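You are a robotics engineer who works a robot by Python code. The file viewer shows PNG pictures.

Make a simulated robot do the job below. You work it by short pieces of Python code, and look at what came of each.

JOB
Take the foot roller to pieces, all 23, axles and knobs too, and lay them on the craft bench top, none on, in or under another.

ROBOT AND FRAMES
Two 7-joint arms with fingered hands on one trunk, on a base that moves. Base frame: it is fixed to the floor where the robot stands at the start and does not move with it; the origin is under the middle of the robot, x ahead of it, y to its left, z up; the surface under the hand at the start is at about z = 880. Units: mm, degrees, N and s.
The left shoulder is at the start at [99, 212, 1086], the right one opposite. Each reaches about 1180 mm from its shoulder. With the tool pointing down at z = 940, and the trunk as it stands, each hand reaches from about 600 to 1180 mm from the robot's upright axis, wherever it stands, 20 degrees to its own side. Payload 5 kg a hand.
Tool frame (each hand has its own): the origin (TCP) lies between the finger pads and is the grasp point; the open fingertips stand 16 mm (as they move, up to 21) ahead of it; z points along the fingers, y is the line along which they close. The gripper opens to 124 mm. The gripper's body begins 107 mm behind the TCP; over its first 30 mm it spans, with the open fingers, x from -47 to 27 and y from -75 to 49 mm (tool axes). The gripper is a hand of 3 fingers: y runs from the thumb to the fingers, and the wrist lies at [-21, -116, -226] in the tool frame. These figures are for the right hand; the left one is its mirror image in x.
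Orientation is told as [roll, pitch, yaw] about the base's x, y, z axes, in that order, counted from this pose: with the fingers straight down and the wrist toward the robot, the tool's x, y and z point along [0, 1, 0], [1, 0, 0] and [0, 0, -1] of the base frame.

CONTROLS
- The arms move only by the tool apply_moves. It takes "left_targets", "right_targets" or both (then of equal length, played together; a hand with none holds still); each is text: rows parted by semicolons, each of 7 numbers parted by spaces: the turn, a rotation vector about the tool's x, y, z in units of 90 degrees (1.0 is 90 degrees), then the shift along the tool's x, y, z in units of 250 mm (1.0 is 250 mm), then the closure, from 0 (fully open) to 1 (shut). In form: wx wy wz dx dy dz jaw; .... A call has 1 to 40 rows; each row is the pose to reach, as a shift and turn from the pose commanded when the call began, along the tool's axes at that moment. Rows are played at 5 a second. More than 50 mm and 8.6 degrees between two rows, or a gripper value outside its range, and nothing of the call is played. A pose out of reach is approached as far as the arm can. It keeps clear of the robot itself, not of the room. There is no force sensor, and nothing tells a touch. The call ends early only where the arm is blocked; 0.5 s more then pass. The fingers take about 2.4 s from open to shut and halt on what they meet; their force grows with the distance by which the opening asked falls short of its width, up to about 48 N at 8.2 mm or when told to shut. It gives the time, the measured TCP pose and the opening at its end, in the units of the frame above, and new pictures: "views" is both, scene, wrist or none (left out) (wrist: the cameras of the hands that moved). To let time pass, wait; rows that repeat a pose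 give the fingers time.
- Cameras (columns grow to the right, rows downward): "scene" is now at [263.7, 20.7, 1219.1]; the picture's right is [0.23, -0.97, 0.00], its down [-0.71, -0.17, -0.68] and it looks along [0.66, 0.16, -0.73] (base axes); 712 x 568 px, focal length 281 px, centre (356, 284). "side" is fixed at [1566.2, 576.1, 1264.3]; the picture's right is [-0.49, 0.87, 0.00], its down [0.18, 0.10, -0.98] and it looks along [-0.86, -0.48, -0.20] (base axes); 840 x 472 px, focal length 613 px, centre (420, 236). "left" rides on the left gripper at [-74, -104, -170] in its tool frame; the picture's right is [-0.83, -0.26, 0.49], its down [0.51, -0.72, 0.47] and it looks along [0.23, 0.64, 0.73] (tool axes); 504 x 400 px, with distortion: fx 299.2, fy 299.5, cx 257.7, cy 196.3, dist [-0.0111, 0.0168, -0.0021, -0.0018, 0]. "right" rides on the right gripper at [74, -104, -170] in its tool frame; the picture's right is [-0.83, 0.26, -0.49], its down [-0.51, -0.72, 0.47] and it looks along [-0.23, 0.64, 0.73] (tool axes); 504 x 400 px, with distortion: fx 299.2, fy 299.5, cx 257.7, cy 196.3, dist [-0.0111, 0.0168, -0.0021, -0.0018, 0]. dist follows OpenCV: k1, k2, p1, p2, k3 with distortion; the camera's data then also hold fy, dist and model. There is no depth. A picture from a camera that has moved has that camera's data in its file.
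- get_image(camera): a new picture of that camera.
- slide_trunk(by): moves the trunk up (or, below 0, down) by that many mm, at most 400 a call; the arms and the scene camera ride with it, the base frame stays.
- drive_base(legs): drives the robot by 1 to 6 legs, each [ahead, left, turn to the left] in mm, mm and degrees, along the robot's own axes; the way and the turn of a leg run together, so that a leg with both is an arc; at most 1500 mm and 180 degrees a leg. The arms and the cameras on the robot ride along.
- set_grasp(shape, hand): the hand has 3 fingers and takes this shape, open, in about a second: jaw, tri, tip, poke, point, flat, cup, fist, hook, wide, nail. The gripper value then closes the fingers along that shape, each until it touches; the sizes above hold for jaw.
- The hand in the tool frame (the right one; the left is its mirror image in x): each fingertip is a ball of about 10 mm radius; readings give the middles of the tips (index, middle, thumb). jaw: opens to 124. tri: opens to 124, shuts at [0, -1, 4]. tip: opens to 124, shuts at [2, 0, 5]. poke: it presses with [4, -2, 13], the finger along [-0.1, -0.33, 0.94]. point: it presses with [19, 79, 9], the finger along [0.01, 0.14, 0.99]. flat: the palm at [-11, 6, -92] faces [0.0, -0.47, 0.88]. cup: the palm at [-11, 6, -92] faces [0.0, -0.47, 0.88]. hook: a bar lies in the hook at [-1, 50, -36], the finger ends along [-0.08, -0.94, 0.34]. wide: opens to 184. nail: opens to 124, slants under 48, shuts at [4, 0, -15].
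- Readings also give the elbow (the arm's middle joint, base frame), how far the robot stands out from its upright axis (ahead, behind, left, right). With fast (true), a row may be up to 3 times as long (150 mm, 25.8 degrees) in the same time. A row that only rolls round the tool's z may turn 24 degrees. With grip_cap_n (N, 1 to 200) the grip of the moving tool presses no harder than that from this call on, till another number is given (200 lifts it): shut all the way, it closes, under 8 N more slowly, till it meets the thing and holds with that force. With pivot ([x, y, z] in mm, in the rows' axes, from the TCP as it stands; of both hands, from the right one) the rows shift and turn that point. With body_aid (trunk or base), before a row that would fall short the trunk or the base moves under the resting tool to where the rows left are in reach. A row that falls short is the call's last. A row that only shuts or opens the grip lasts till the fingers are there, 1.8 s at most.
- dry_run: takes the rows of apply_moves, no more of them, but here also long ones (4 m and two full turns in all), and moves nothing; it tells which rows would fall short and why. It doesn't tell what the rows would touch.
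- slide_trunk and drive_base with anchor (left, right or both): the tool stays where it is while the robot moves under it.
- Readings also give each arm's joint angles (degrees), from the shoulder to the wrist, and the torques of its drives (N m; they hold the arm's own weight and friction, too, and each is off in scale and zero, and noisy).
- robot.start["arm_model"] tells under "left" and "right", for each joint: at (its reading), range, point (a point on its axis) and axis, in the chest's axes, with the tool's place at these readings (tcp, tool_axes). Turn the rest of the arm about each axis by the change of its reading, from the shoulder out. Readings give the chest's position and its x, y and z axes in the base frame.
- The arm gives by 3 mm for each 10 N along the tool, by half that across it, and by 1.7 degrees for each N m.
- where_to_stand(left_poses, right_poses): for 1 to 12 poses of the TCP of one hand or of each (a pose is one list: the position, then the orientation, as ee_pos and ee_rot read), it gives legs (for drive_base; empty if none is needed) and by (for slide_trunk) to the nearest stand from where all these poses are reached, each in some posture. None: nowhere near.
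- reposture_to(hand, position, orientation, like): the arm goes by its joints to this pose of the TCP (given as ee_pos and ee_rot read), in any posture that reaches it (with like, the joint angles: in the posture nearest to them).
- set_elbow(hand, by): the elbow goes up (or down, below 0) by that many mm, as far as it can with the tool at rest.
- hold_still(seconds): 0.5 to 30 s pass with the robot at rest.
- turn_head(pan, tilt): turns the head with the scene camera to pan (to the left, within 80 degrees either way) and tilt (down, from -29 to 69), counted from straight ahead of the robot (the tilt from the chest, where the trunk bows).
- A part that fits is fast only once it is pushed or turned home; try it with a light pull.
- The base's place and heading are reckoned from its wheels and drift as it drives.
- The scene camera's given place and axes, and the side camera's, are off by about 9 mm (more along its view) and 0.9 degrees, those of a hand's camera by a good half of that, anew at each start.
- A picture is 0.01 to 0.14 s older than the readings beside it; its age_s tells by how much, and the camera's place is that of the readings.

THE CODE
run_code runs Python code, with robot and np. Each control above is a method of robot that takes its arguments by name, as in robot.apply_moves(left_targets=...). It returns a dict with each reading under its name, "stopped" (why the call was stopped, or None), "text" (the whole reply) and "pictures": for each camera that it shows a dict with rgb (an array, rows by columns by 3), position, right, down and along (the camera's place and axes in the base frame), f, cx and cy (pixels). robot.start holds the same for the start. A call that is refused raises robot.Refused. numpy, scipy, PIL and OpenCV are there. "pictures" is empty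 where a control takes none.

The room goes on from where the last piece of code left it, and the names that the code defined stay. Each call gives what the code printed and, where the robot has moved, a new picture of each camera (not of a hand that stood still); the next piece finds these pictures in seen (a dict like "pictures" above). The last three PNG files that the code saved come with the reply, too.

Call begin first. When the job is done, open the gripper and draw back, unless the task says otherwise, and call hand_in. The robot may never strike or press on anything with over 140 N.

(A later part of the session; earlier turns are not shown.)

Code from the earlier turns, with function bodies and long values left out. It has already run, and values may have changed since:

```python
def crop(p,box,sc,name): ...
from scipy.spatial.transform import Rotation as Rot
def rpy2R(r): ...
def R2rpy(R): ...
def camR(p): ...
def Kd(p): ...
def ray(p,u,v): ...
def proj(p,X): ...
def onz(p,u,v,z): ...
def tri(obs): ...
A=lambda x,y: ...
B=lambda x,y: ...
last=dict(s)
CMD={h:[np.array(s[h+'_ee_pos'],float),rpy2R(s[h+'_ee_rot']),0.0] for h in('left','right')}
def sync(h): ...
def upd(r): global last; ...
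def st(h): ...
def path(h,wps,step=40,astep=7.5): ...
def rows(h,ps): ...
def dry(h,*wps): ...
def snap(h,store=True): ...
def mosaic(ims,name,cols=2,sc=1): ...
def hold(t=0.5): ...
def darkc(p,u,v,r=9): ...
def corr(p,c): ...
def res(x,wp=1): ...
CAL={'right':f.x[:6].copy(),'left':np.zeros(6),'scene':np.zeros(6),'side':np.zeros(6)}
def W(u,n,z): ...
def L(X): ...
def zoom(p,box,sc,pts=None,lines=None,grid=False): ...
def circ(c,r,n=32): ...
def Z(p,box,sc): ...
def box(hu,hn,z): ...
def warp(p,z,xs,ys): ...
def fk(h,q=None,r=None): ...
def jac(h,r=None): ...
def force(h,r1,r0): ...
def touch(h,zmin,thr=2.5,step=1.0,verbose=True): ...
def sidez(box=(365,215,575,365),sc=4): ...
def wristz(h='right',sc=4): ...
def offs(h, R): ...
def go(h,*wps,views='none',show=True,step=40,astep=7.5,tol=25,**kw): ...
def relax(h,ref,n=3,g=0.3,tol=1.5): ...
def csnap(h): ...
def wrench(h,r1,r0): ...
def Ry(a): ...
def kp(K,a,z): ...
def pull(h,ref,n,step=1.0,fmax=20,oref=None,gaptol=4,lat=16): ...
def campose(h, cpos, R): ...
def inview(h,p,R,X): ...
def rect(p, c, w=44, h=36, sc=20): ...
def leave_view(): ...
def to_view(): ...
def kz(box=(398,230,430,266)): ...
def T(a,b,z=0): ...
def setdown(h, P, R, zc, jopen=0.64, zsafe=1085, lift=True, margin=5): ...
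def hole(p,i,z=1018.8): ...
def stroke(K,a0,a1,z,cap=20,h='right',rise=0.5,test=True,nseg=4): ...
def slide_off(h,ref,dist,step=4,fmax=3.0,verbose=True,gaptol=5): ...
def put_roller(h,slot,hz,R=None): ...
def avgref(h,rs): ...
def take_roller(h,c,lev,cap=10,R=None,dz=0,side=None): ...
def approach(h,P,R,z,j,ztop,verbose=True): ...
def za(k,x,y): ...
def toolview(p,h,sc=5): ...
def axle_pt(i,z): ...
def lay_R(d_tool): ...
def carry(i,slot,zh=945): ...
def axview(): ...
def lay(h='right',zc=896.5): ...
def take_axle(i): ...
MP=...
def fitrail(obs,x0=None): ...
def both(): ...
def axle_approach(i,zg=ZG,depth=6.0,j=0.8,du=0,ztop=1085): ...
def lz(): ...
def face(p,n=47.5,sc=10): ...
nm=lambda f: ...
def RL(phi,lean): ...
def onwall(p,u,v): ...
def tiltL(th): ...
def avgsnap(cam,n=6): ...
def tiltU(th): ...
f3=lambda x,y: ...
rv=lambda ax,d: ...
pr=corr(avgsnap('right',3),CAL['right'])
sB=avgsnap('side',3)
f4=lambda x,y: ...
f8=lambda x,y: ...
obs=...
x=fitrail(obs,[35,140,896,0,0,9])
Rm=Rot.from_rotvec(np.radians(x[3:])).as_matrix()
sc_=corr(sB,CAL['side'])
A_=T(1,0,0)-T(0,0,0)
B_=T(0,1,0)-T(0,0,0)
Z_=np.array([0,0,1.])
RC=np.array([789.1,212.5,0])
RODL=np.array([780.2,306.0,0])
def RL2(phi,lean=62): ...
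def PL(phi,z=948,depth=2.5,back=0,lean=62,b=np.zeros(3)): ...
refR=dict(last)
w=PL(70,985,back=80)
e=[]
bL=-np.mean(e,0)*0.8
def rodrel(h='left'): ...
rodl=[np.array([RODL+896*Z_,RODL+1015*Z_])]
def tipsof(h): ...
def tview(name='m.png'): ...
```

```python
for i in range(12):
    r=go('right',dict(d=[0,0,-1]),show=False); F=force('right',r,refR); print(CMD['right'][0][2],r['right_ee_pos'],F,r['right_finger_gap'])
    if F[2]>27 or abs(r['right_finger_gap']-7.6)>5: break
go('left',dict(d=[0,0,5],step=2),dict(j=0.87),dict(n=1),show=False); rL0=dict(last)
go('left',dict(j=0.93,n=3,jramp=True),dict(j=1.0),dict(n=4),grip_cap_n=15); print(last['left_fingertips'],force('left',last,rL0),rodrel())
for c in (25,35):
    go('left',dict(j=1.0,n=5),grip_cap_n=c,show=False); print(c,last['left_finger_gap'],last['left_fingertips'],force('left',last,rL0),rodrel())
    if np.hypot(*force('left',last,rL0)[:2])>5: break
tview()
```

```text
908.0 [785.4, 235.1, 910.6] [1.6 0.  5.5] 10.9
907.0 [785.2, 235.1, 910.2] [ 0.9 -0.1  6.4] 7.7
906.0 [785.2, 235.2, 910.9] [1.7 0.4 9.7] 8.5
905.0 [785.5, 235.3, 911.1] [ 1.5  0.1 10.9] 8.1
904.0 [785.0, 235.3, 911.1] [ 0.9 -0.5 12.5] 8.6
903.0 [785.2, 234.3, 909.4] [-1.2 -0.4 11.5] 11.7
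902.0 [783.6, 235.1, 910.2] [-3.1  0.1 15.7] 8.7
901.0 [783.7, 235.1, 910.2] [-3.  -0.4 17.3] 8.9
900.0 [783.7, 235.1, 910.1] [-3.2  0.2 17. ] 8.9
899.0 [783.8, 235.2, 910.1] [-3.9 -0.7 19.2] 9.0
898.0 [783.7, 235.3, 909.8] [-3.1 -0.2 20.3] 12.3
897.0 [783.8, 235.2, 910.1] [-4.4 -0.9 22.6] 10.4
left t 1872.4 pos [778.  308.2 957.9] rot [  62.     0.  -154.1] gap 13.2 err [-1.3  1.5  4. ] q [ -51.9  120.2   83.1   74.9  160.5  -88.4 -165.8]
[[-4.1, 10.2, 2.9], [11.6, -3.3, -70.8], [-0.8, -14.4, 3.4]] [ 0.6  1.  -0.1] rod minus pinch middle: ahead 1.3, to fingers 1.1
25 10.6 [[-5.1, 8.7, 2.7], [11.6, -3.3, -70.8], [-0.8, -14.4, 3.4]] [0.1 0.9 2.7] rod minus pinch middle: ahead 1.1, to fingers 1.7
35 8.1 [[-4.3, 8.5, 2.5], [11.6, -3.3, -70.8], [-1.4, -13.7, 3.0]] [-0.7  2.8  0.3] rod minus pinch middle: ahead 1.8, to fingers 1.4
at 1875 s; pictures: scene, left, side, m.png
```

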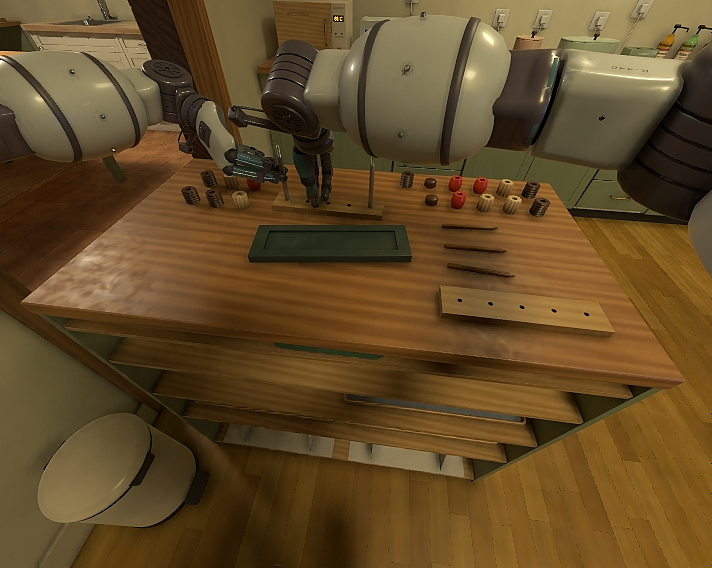

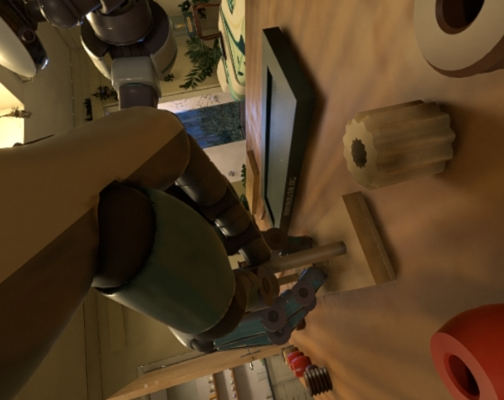

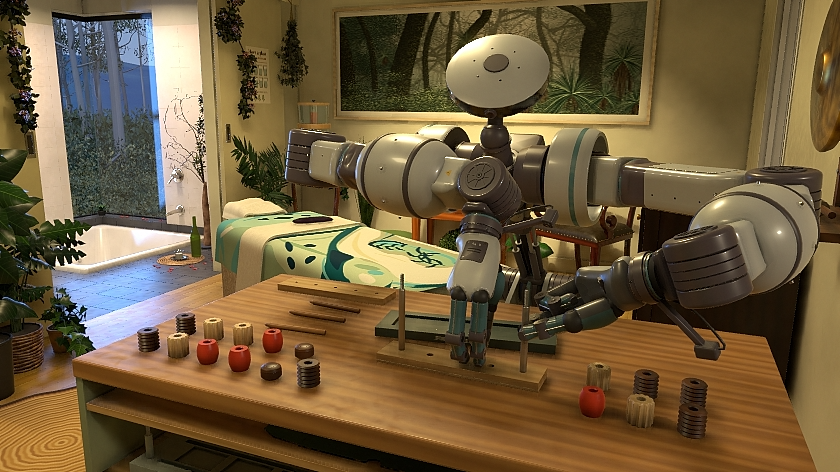

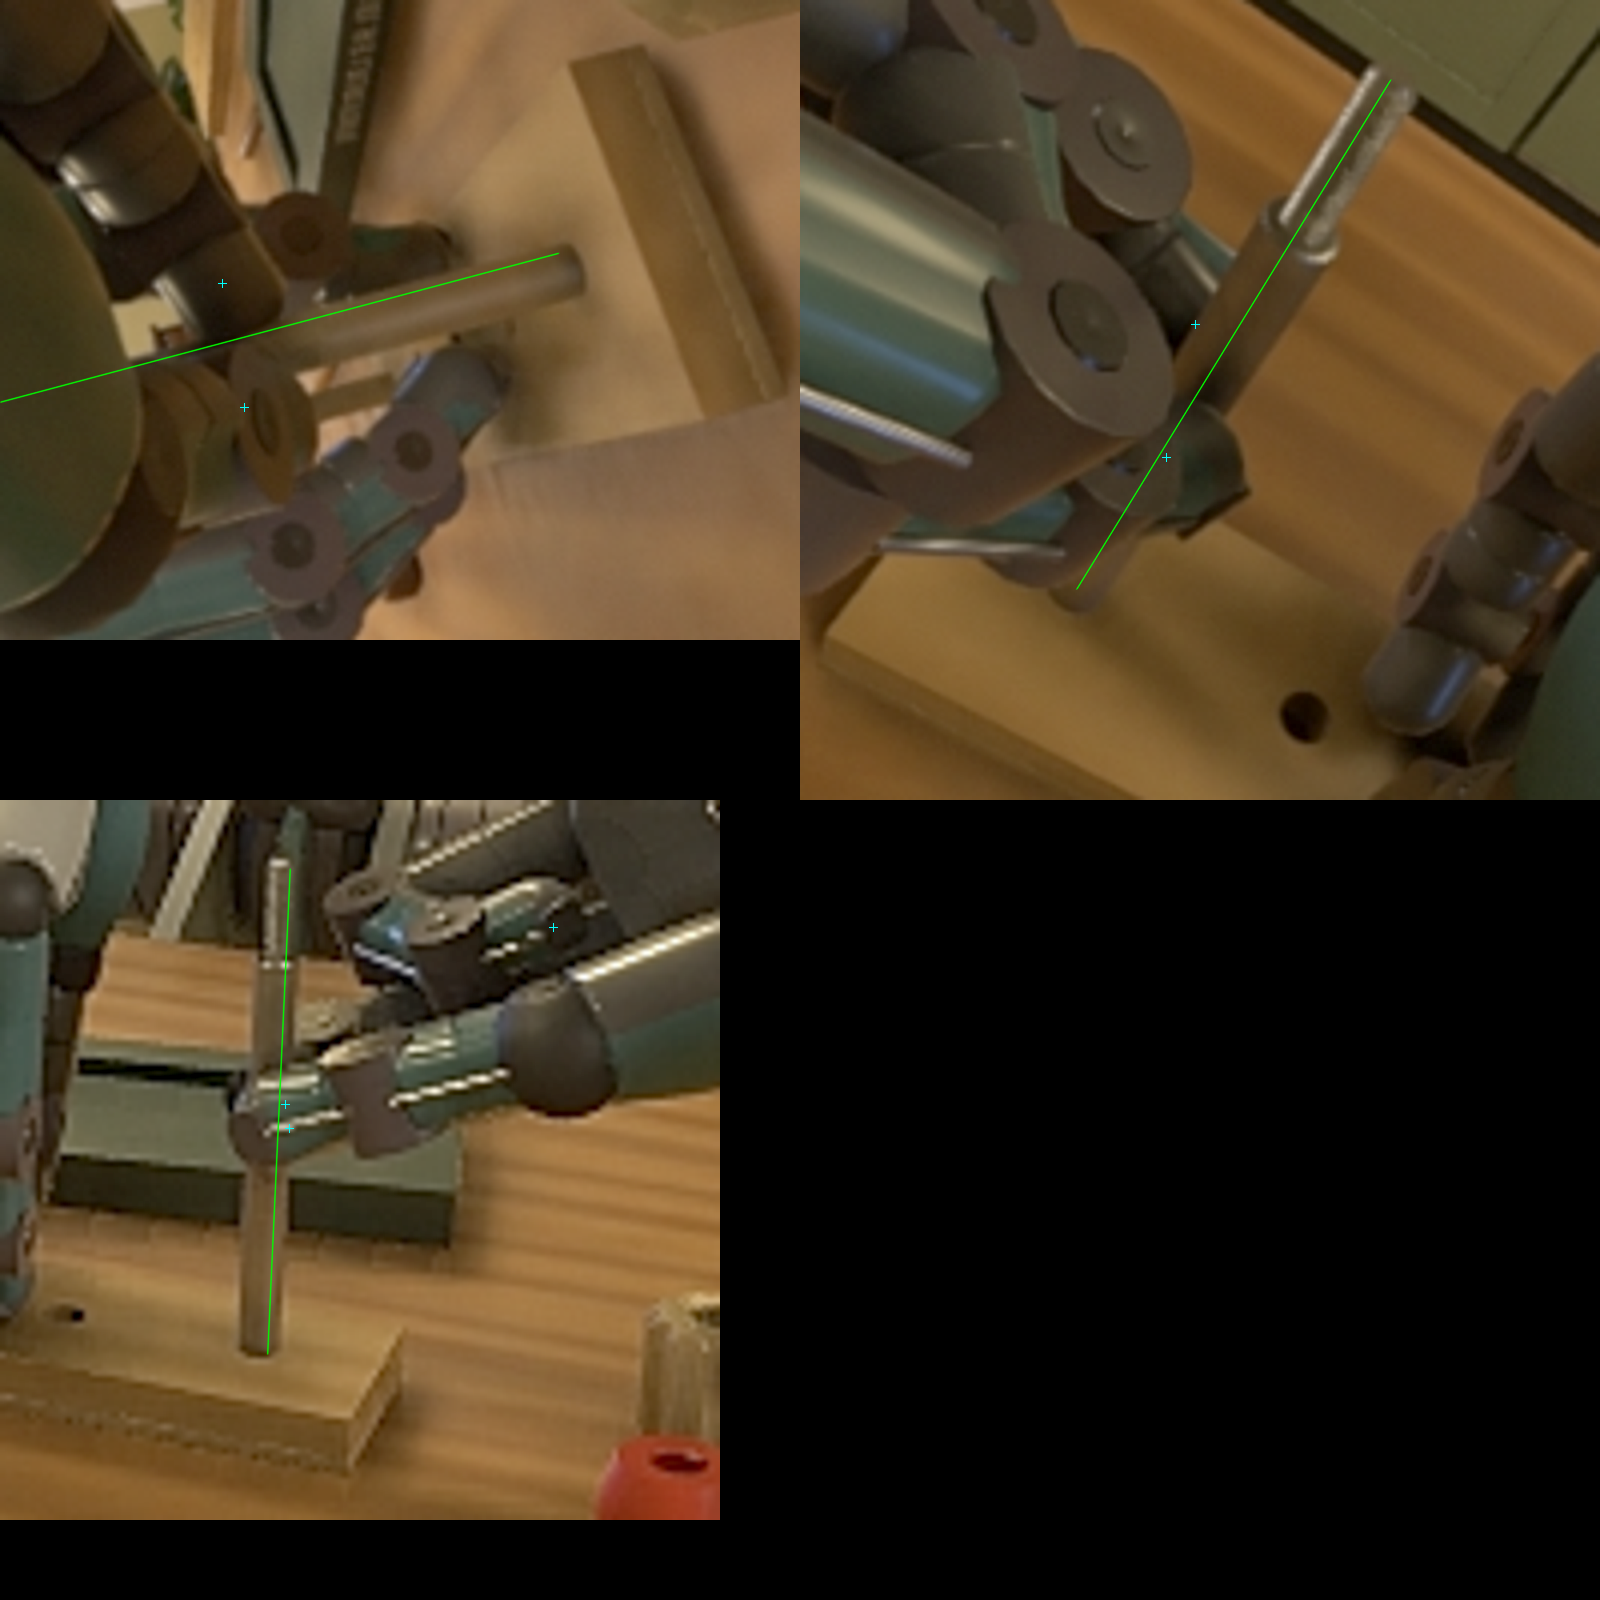

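```python
go('right',dict(d=1.5*A_+[0,0,-2],step=1),show=False); print(force('right',last,refR),last['right_finger_gap'])
R_,a_=RL2(70)
go('left',dict(d=2.0*a_),show=False); print(force('left',last,rL0),rodrel(),last['left_finger_gap'])
sA=avgsnap('side',4); rA=avgsnap('right',4)
for i in range(14):
    F=force('left',last,rL0); fa=F@a_
    r=go('left',dict(d=Z_*1.0-a_*np.clip(fa*0.25,-1.2,1.2)),show=False); F=force('left',r,rL0)
    print('%.1f'%CMD['left'][0][2],r['left_ee_pos'][2],F,'%.1f'%(F@a_),r['left_finger_gap'],rodrel()[-27:],'|',r['right_ee_pos'][2],force('right',r,refR)[2].round(1))
    if F[2]<-18 or abs(F@a_)>9 or r['left_finger_gap']<3: break
sC=avgsnap('side',2); rC=avgsnap('right',2)
mosaic([zoom(sA,(490,290,570,400),7),zoom(sC,(490,290,570,400),7),zoom(rA,(100,60,280,260),4),zoom(rC,(100,60,280,260),4)],'m.png',2)
```

```text
[-4.  -1.5 26.1] 8.7
[-0.1  6.5 -0.7] rod minus pinch middle: ahead 1.3, to fingers 1.3 8.1
954.9 958.3 [-2.6  7.7 -1. ] -8.1 8.1 : ahead 1.4, to fingers 0.0 | 910.1 27.4
955.9 958.5 [-1.9  8.6 -2.9] -8.6 8.1  ahead 1.2, to fingers -0.2 | 909.7 25.8
956.9 958.3 [-4.5 10.9 -5.5] -11.7 8.1 : ahead 0.9, to fingers 1.8 | 909.8 26.5
at 1879 s; pictures: scene, side, m.png
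```

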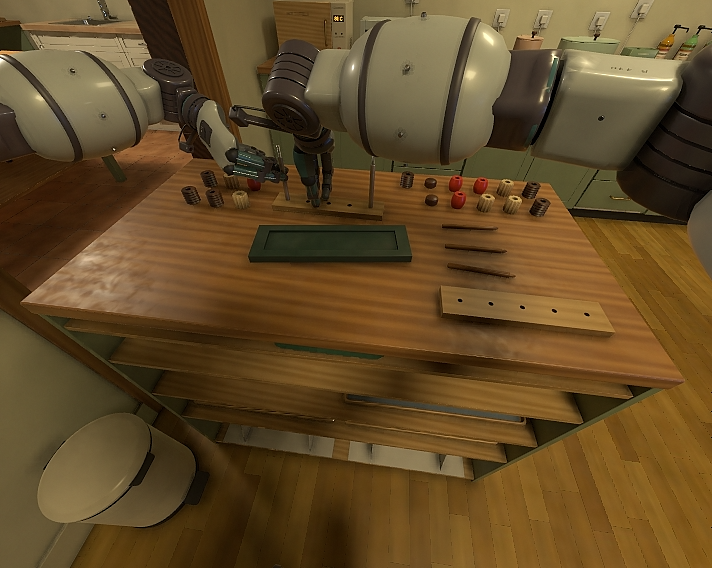

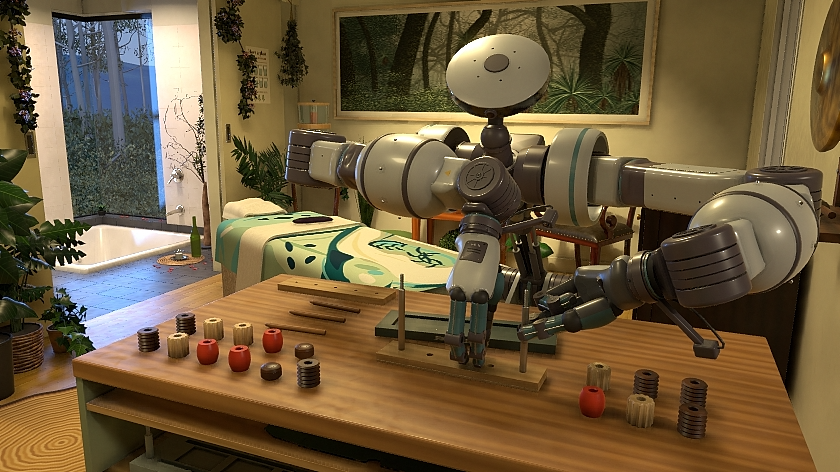

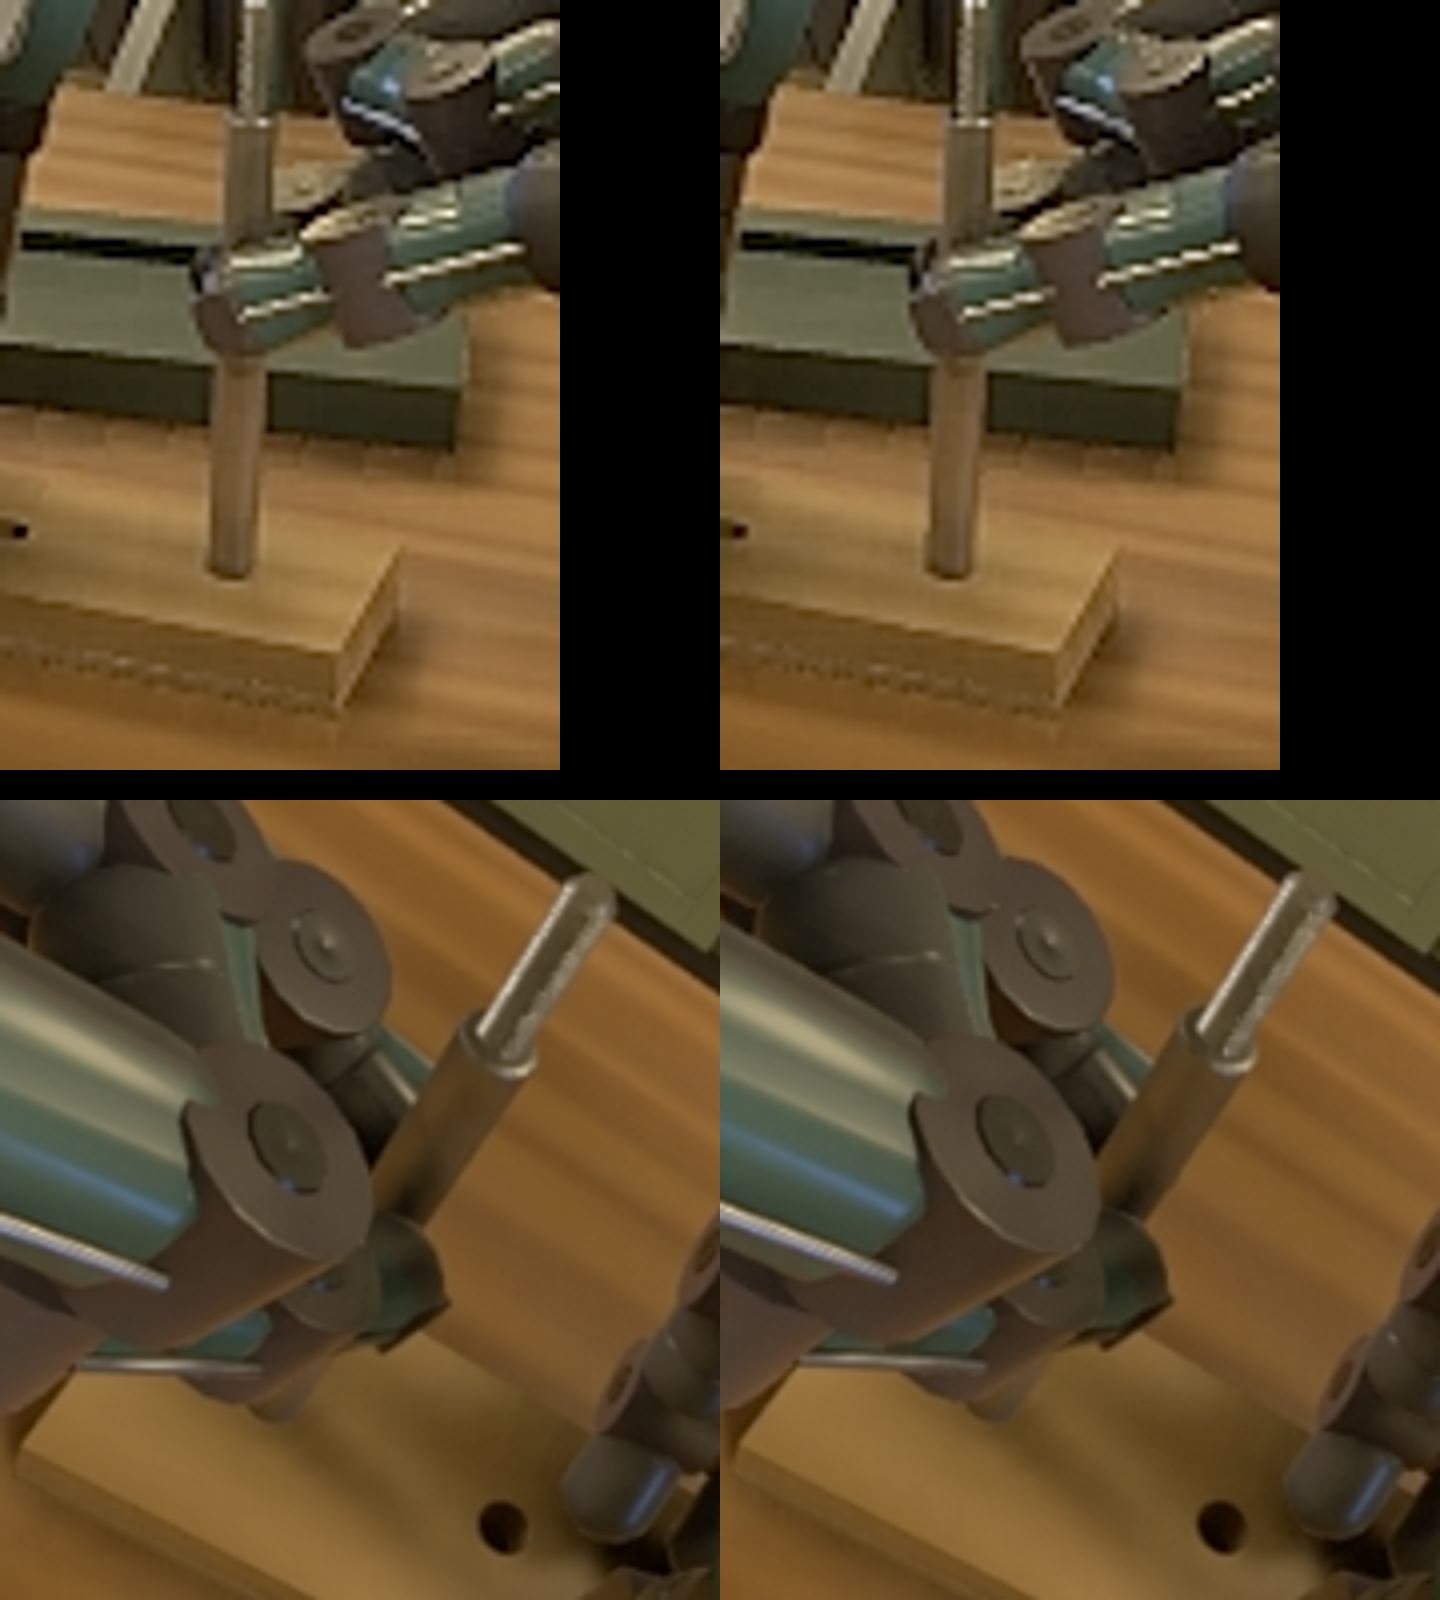

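```python
for i in range(3):
    F=force('left',last,rL0); go('left',dict(d=a_*np.clip((F@a_)*0.25,-2,2)),show=False); print(force('left',last,rL0))
for i in range(14):
    F=force('left',last,rL0); Fh=F*[1,1,0]
    r=go('left',dict(d=Z_*1.0+np.clip(Fh*0.12,-0.7,0.7)),show=False); F=force('left',r,rL0)
    print('%.1f'%CMD['left'][0][2],r['left_ee_pos'][2],F,'%.1f'%(F@a_),r['left_finger_gap'],rodrel()[-27:],'|',r['right_ee_pos'][2],force('right',r,refR)[2].round(1))
    if F[2]<-18 or abs(F@a_)>9 or r['left_finger_gap']<3: break
sC=avgsnap('side',2); rC=avgsnap('right',2)
mosaic([zoom(sA,(490,290,570,400),7),zoom(sC,(490,290,570,400),7),zoom(rA,(100,60,280,260),4),zoom(rC,(100,60,280,260),4)],'m.png',2)
```

```text
[-0.8  7.6 -5.5]
[ 1.2  6.8 -4.7]
[ 0.3  2.9 -5.5]
957.9 959.4 [ 0.3  2.9 -7.1] -2.5 8.0 : ahead 1.3, to fingers 1.7 | 910.0 27.1
958.9 959.7 [ 0.   1.8 -8.6] -1.6 8.0 : ahead 1.8, to fingers 1.7 | 909.4 26.4
959.9 959.7 [-0.1  1.4 -9. ] -1.3 8.0 : ahead 1.8, to fingers 1.7 | 909.4 27.1
960.9 958.8 [ -0.4   1.3 -10. ] -1.3 7.6 : ahead 1.1, to fingers 1.2 | 909.2 27.4
961.9 959.0 [ -0.8   0.5 -12.3] -0.8 7.5 : ahead 0.9, to fingers 1.7 | 909.2 27.6
962.9 967.3 [-5.3  9.9 -4.5] -11.2 6.7 : ahead 8.9, to fingers 1.0 | 911.1 26.4
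at 1884 s; pictures: scene, left, side, m.png
```

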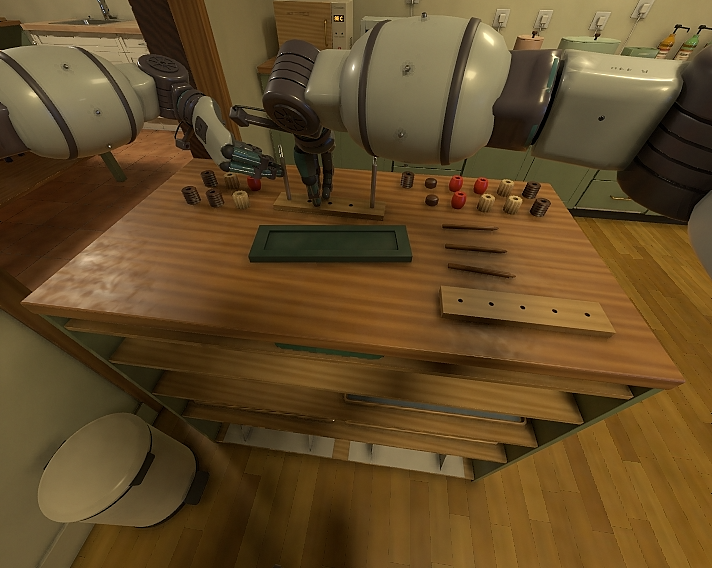

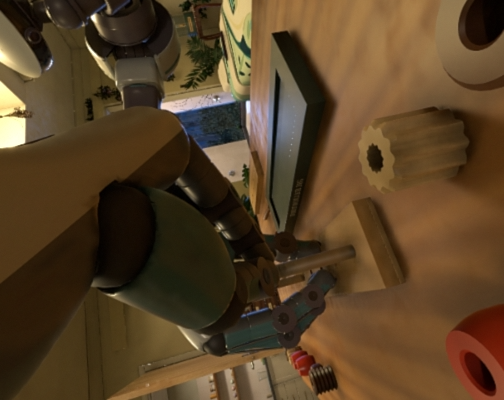

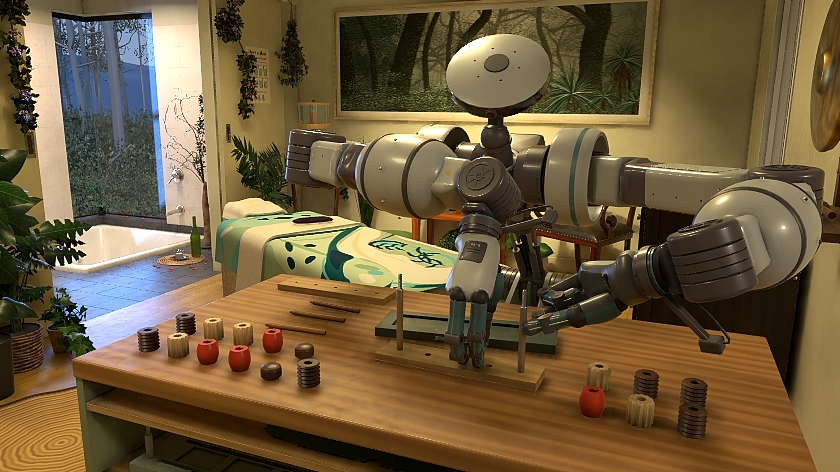

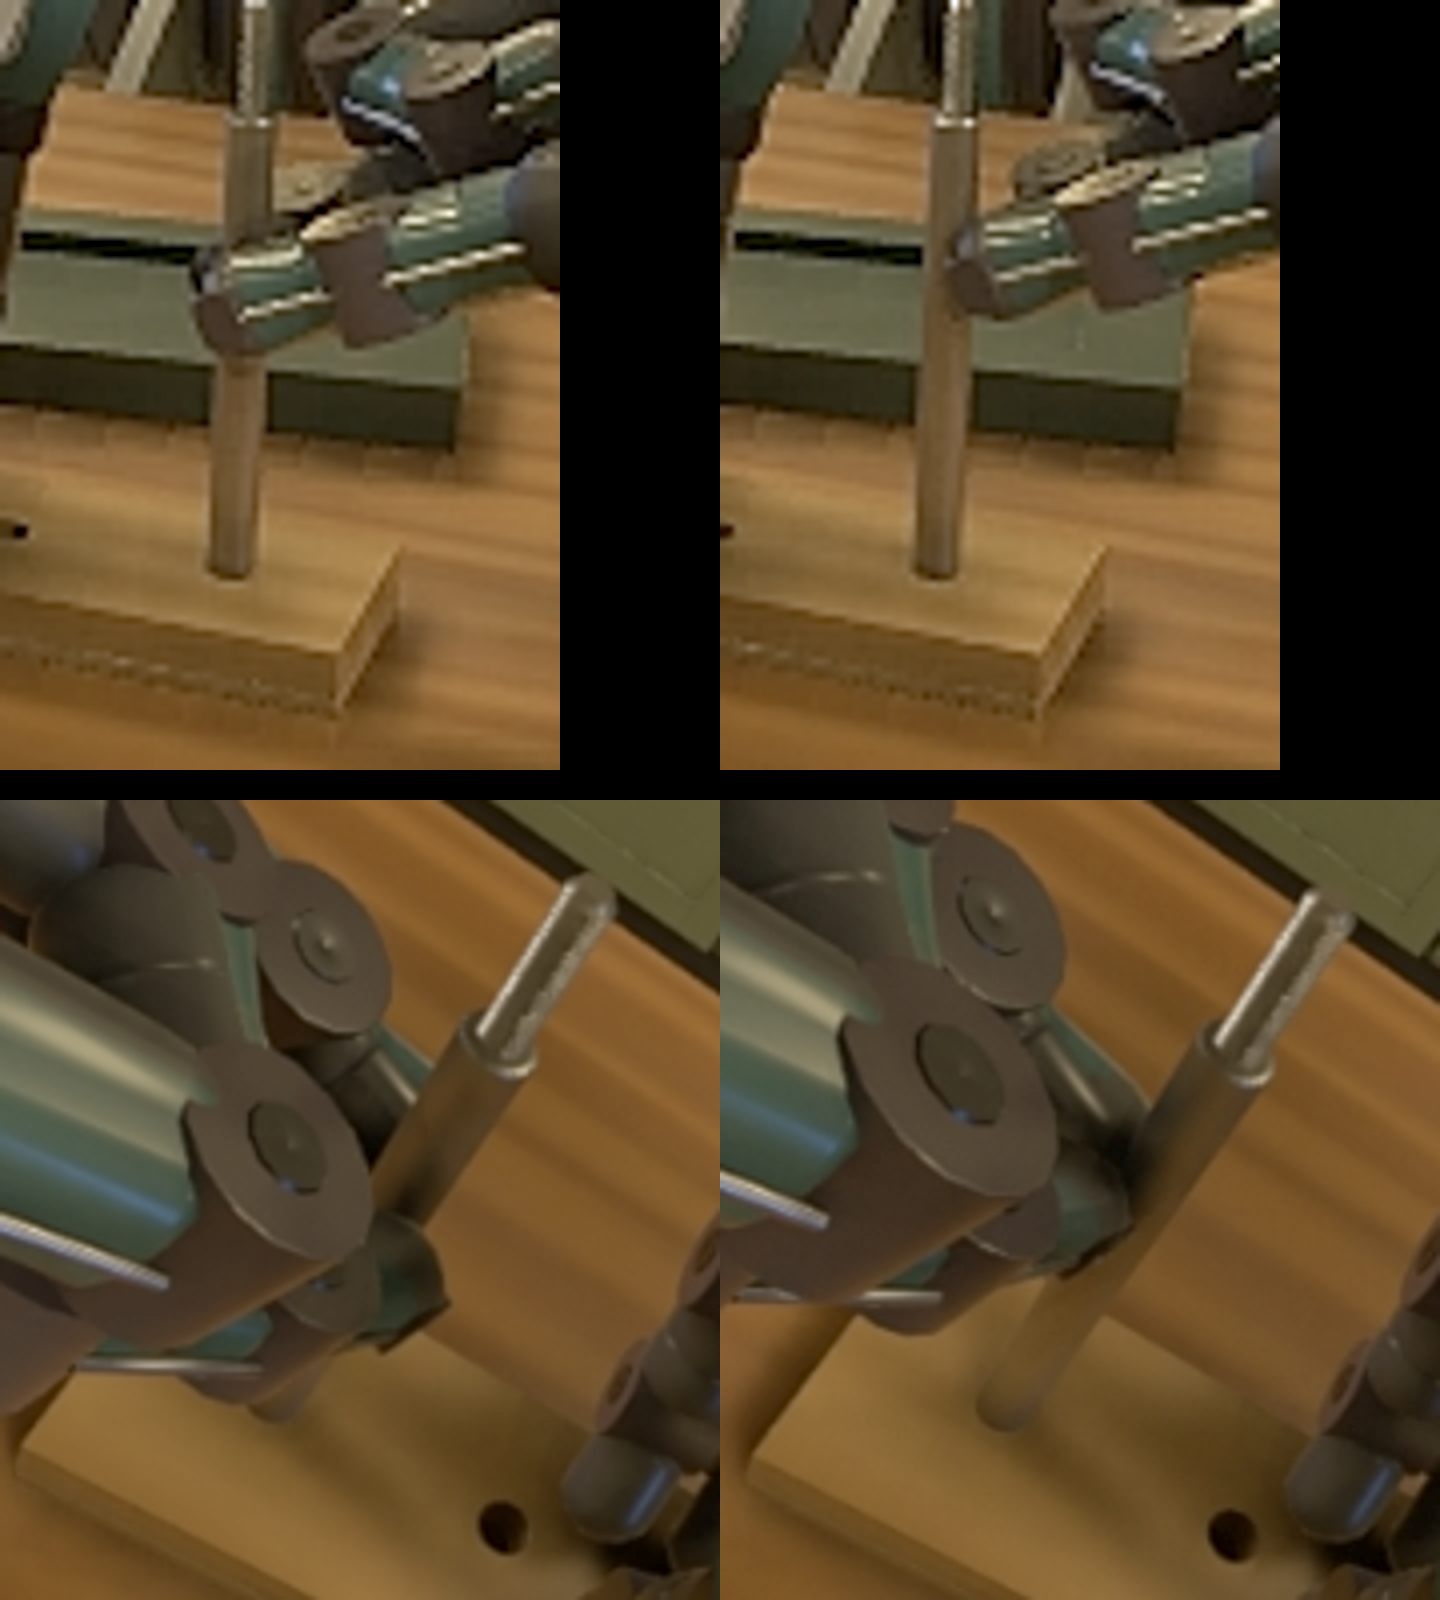

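```python
go('left',dict(d=-9*a_+[0,0,1],step=2),dict(j=0.8,n=4,jramp=True),dict(n=3),grip_cap_n=15); print(force('left',last,rL0),force('right',last,refR))
go('left',dict(d=-22*a_,step=6),show=False)
pl=csnap('left'); pr=corr(avgsnap('right',3),CAL['right']); sB=corr(avgsnap('side',3),CAL['side'])
mosaic([zoom(pl,(200,180,420,340),4,None,rodl),zoom(pr,(90,60,290,260),4,None,rodl),zoom(sB,(480,280,600,400),6,None,rodl)],'m.png',2)
```

```text
left t 1888.7 pos [775.8 315.7 967. ] rot [  61.9    0.  -154.3] gap 23.8 err [ 0.3 -0.1  3.1] q [ -51.2  119.6   83.1   74.7  160.6  -89.3 -165.5]
[-3.5 -0.5  0.3] [ 2.1 -3.4 26.1]
at 1890 s; pictures: scene, left, side, m.png
```

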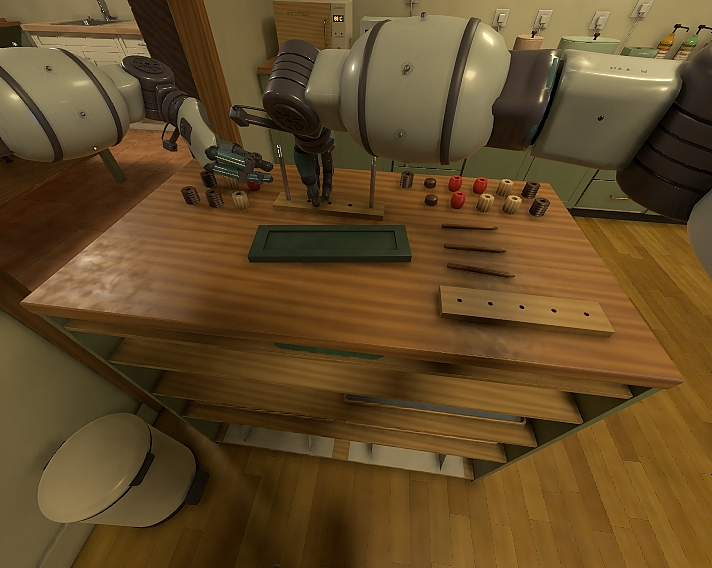

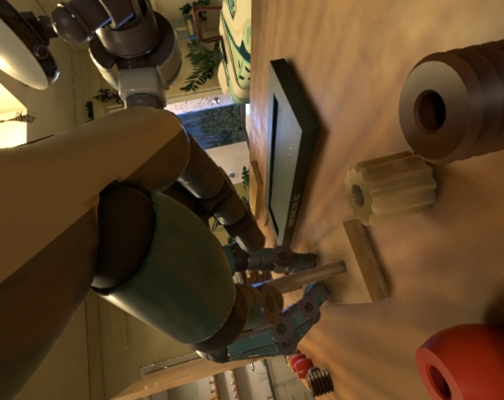

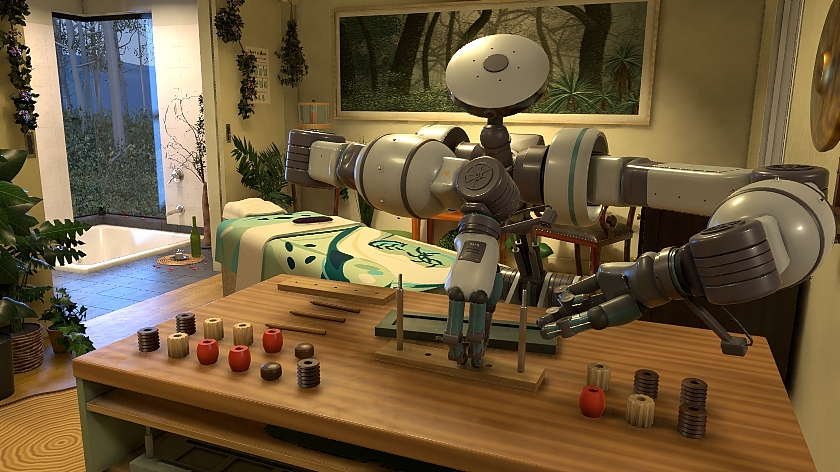

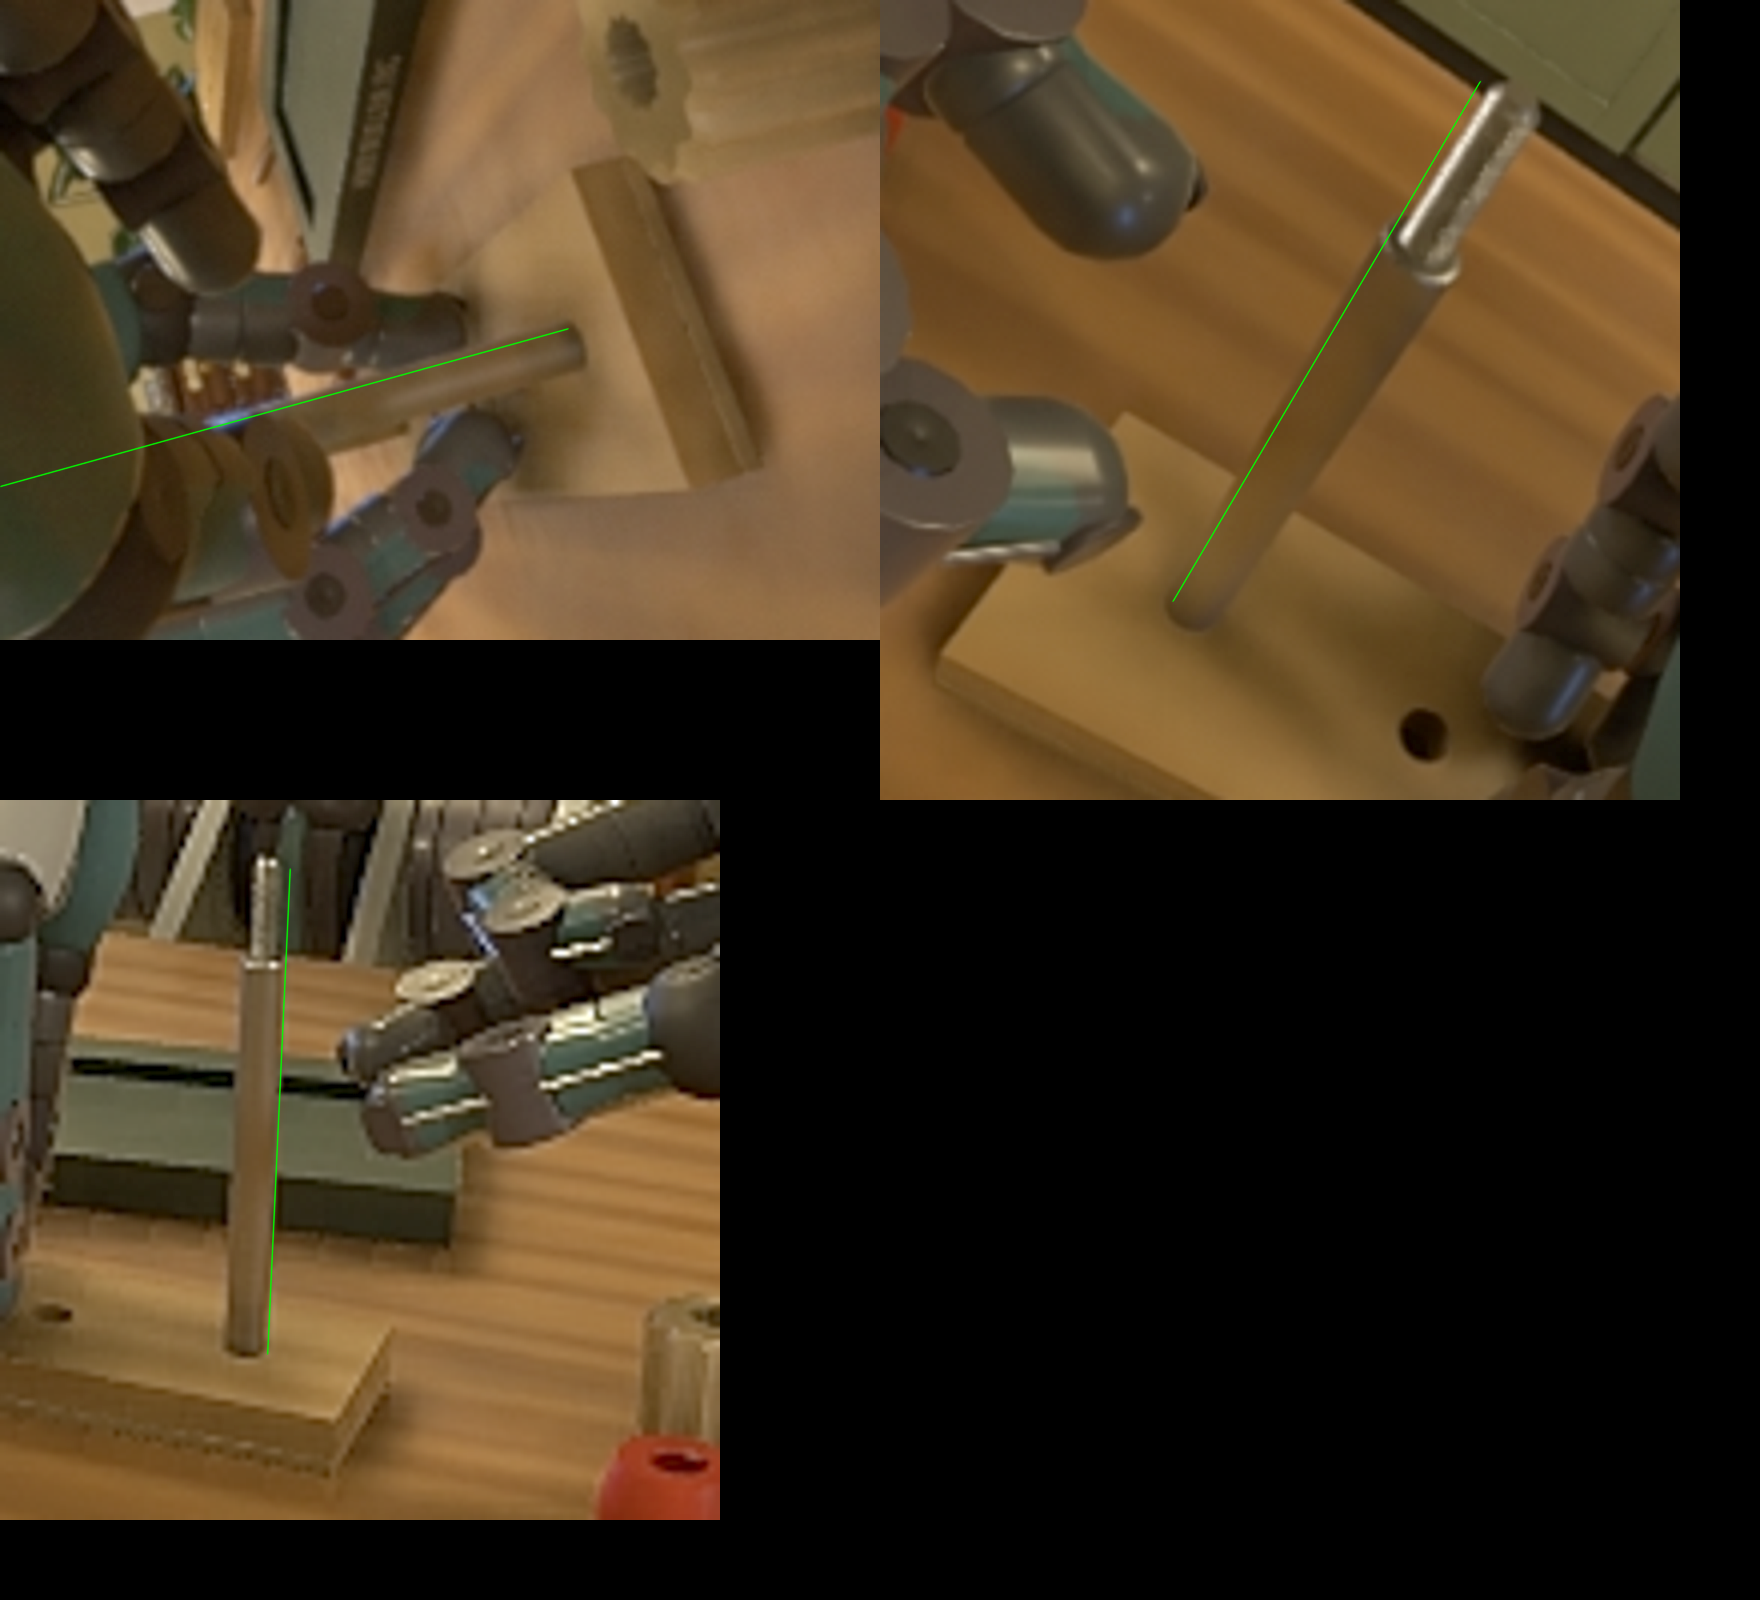

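```python
RODL=np.array([781.6,301.8,0]); rodl=[np.array([RODL+896*Z_,RODL+1015*Z_])]
ref_r=avgsnap('right',8); ref_s=avgsnap('side',8)
def ahead():
    R=rpy2R(last['left_ee_rot']); P=np.array(last['left_ee_pos']); ft=np.array(last['left_fingertips']); m=P+R@((ft[0]+ft[2])/2)
    d=RODL-m; y=R[:,1]; a=np.cross(Z_,y); return d[:2]@a[:2],d[:2]@y[:2],a,y
def twist(p0=72,p1=36,cap=30,z=951,tgt=-1.0):
    go('left',dict(PL(p0,z,back=6,b=bL),astep=6,step=6,j=0.84),show=False)
    b=bL.copy()
    go('left',dict(PL(p0,z,b=b),step=3),show=False)
    for k in range(3):
        ah,sd,a,y=ahead()
        if abs(ah-tgt)<1.0 and abs(sd)<1.5: break
        b=b+0.7*((ah-tgt)*a+sd*y); go('left',dict(PL(p0,z,b=b),step=3),show=False)
    r0=dict(last)
    go('left',dict(j=0.93,n=2,jramp=True),dict(j=1.0),dict(n=4),grip_cap_n=cap,show=False)
    out=['%.1f %.1f g%.1f'%(*ahead()[:2],last['left_finger_gap'])]; done=0
    for ph in np.linspace(p0,p1,5)[1:]:
        go('left',dict(PL(ph,z,b=b),astep=4.5),show=False); ah,sd,a,y=ahead()
        out.append('%.1f %.1f g%.1f'%(ah,sd,last['left_finger_gap']))
        if abs(ah)>5 or last['left_finger_gap']<3: break
        done=p0-ph
    go('left',dict(j=0.84),dict(n=2),show=False)
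    print(' | '.join(out),'turned',done,'hold',force('right',last,refR)); return done
go('left',dict(PL(72,951,back=20,b=bL),step=5),show=False)
tot=twist()
tview()
```

```text
1.6 1.0 g12.4 | 1.4 2.8 g11.7 | -0.6 2.7 g11.4 | -1.1 3.0 g11.3 | 0.1 0.0 g10.1 turned 36.0 hold [ 1.8 -1.8 25.7]
at 1901 s; pictures: scene, left, side, m.png
```

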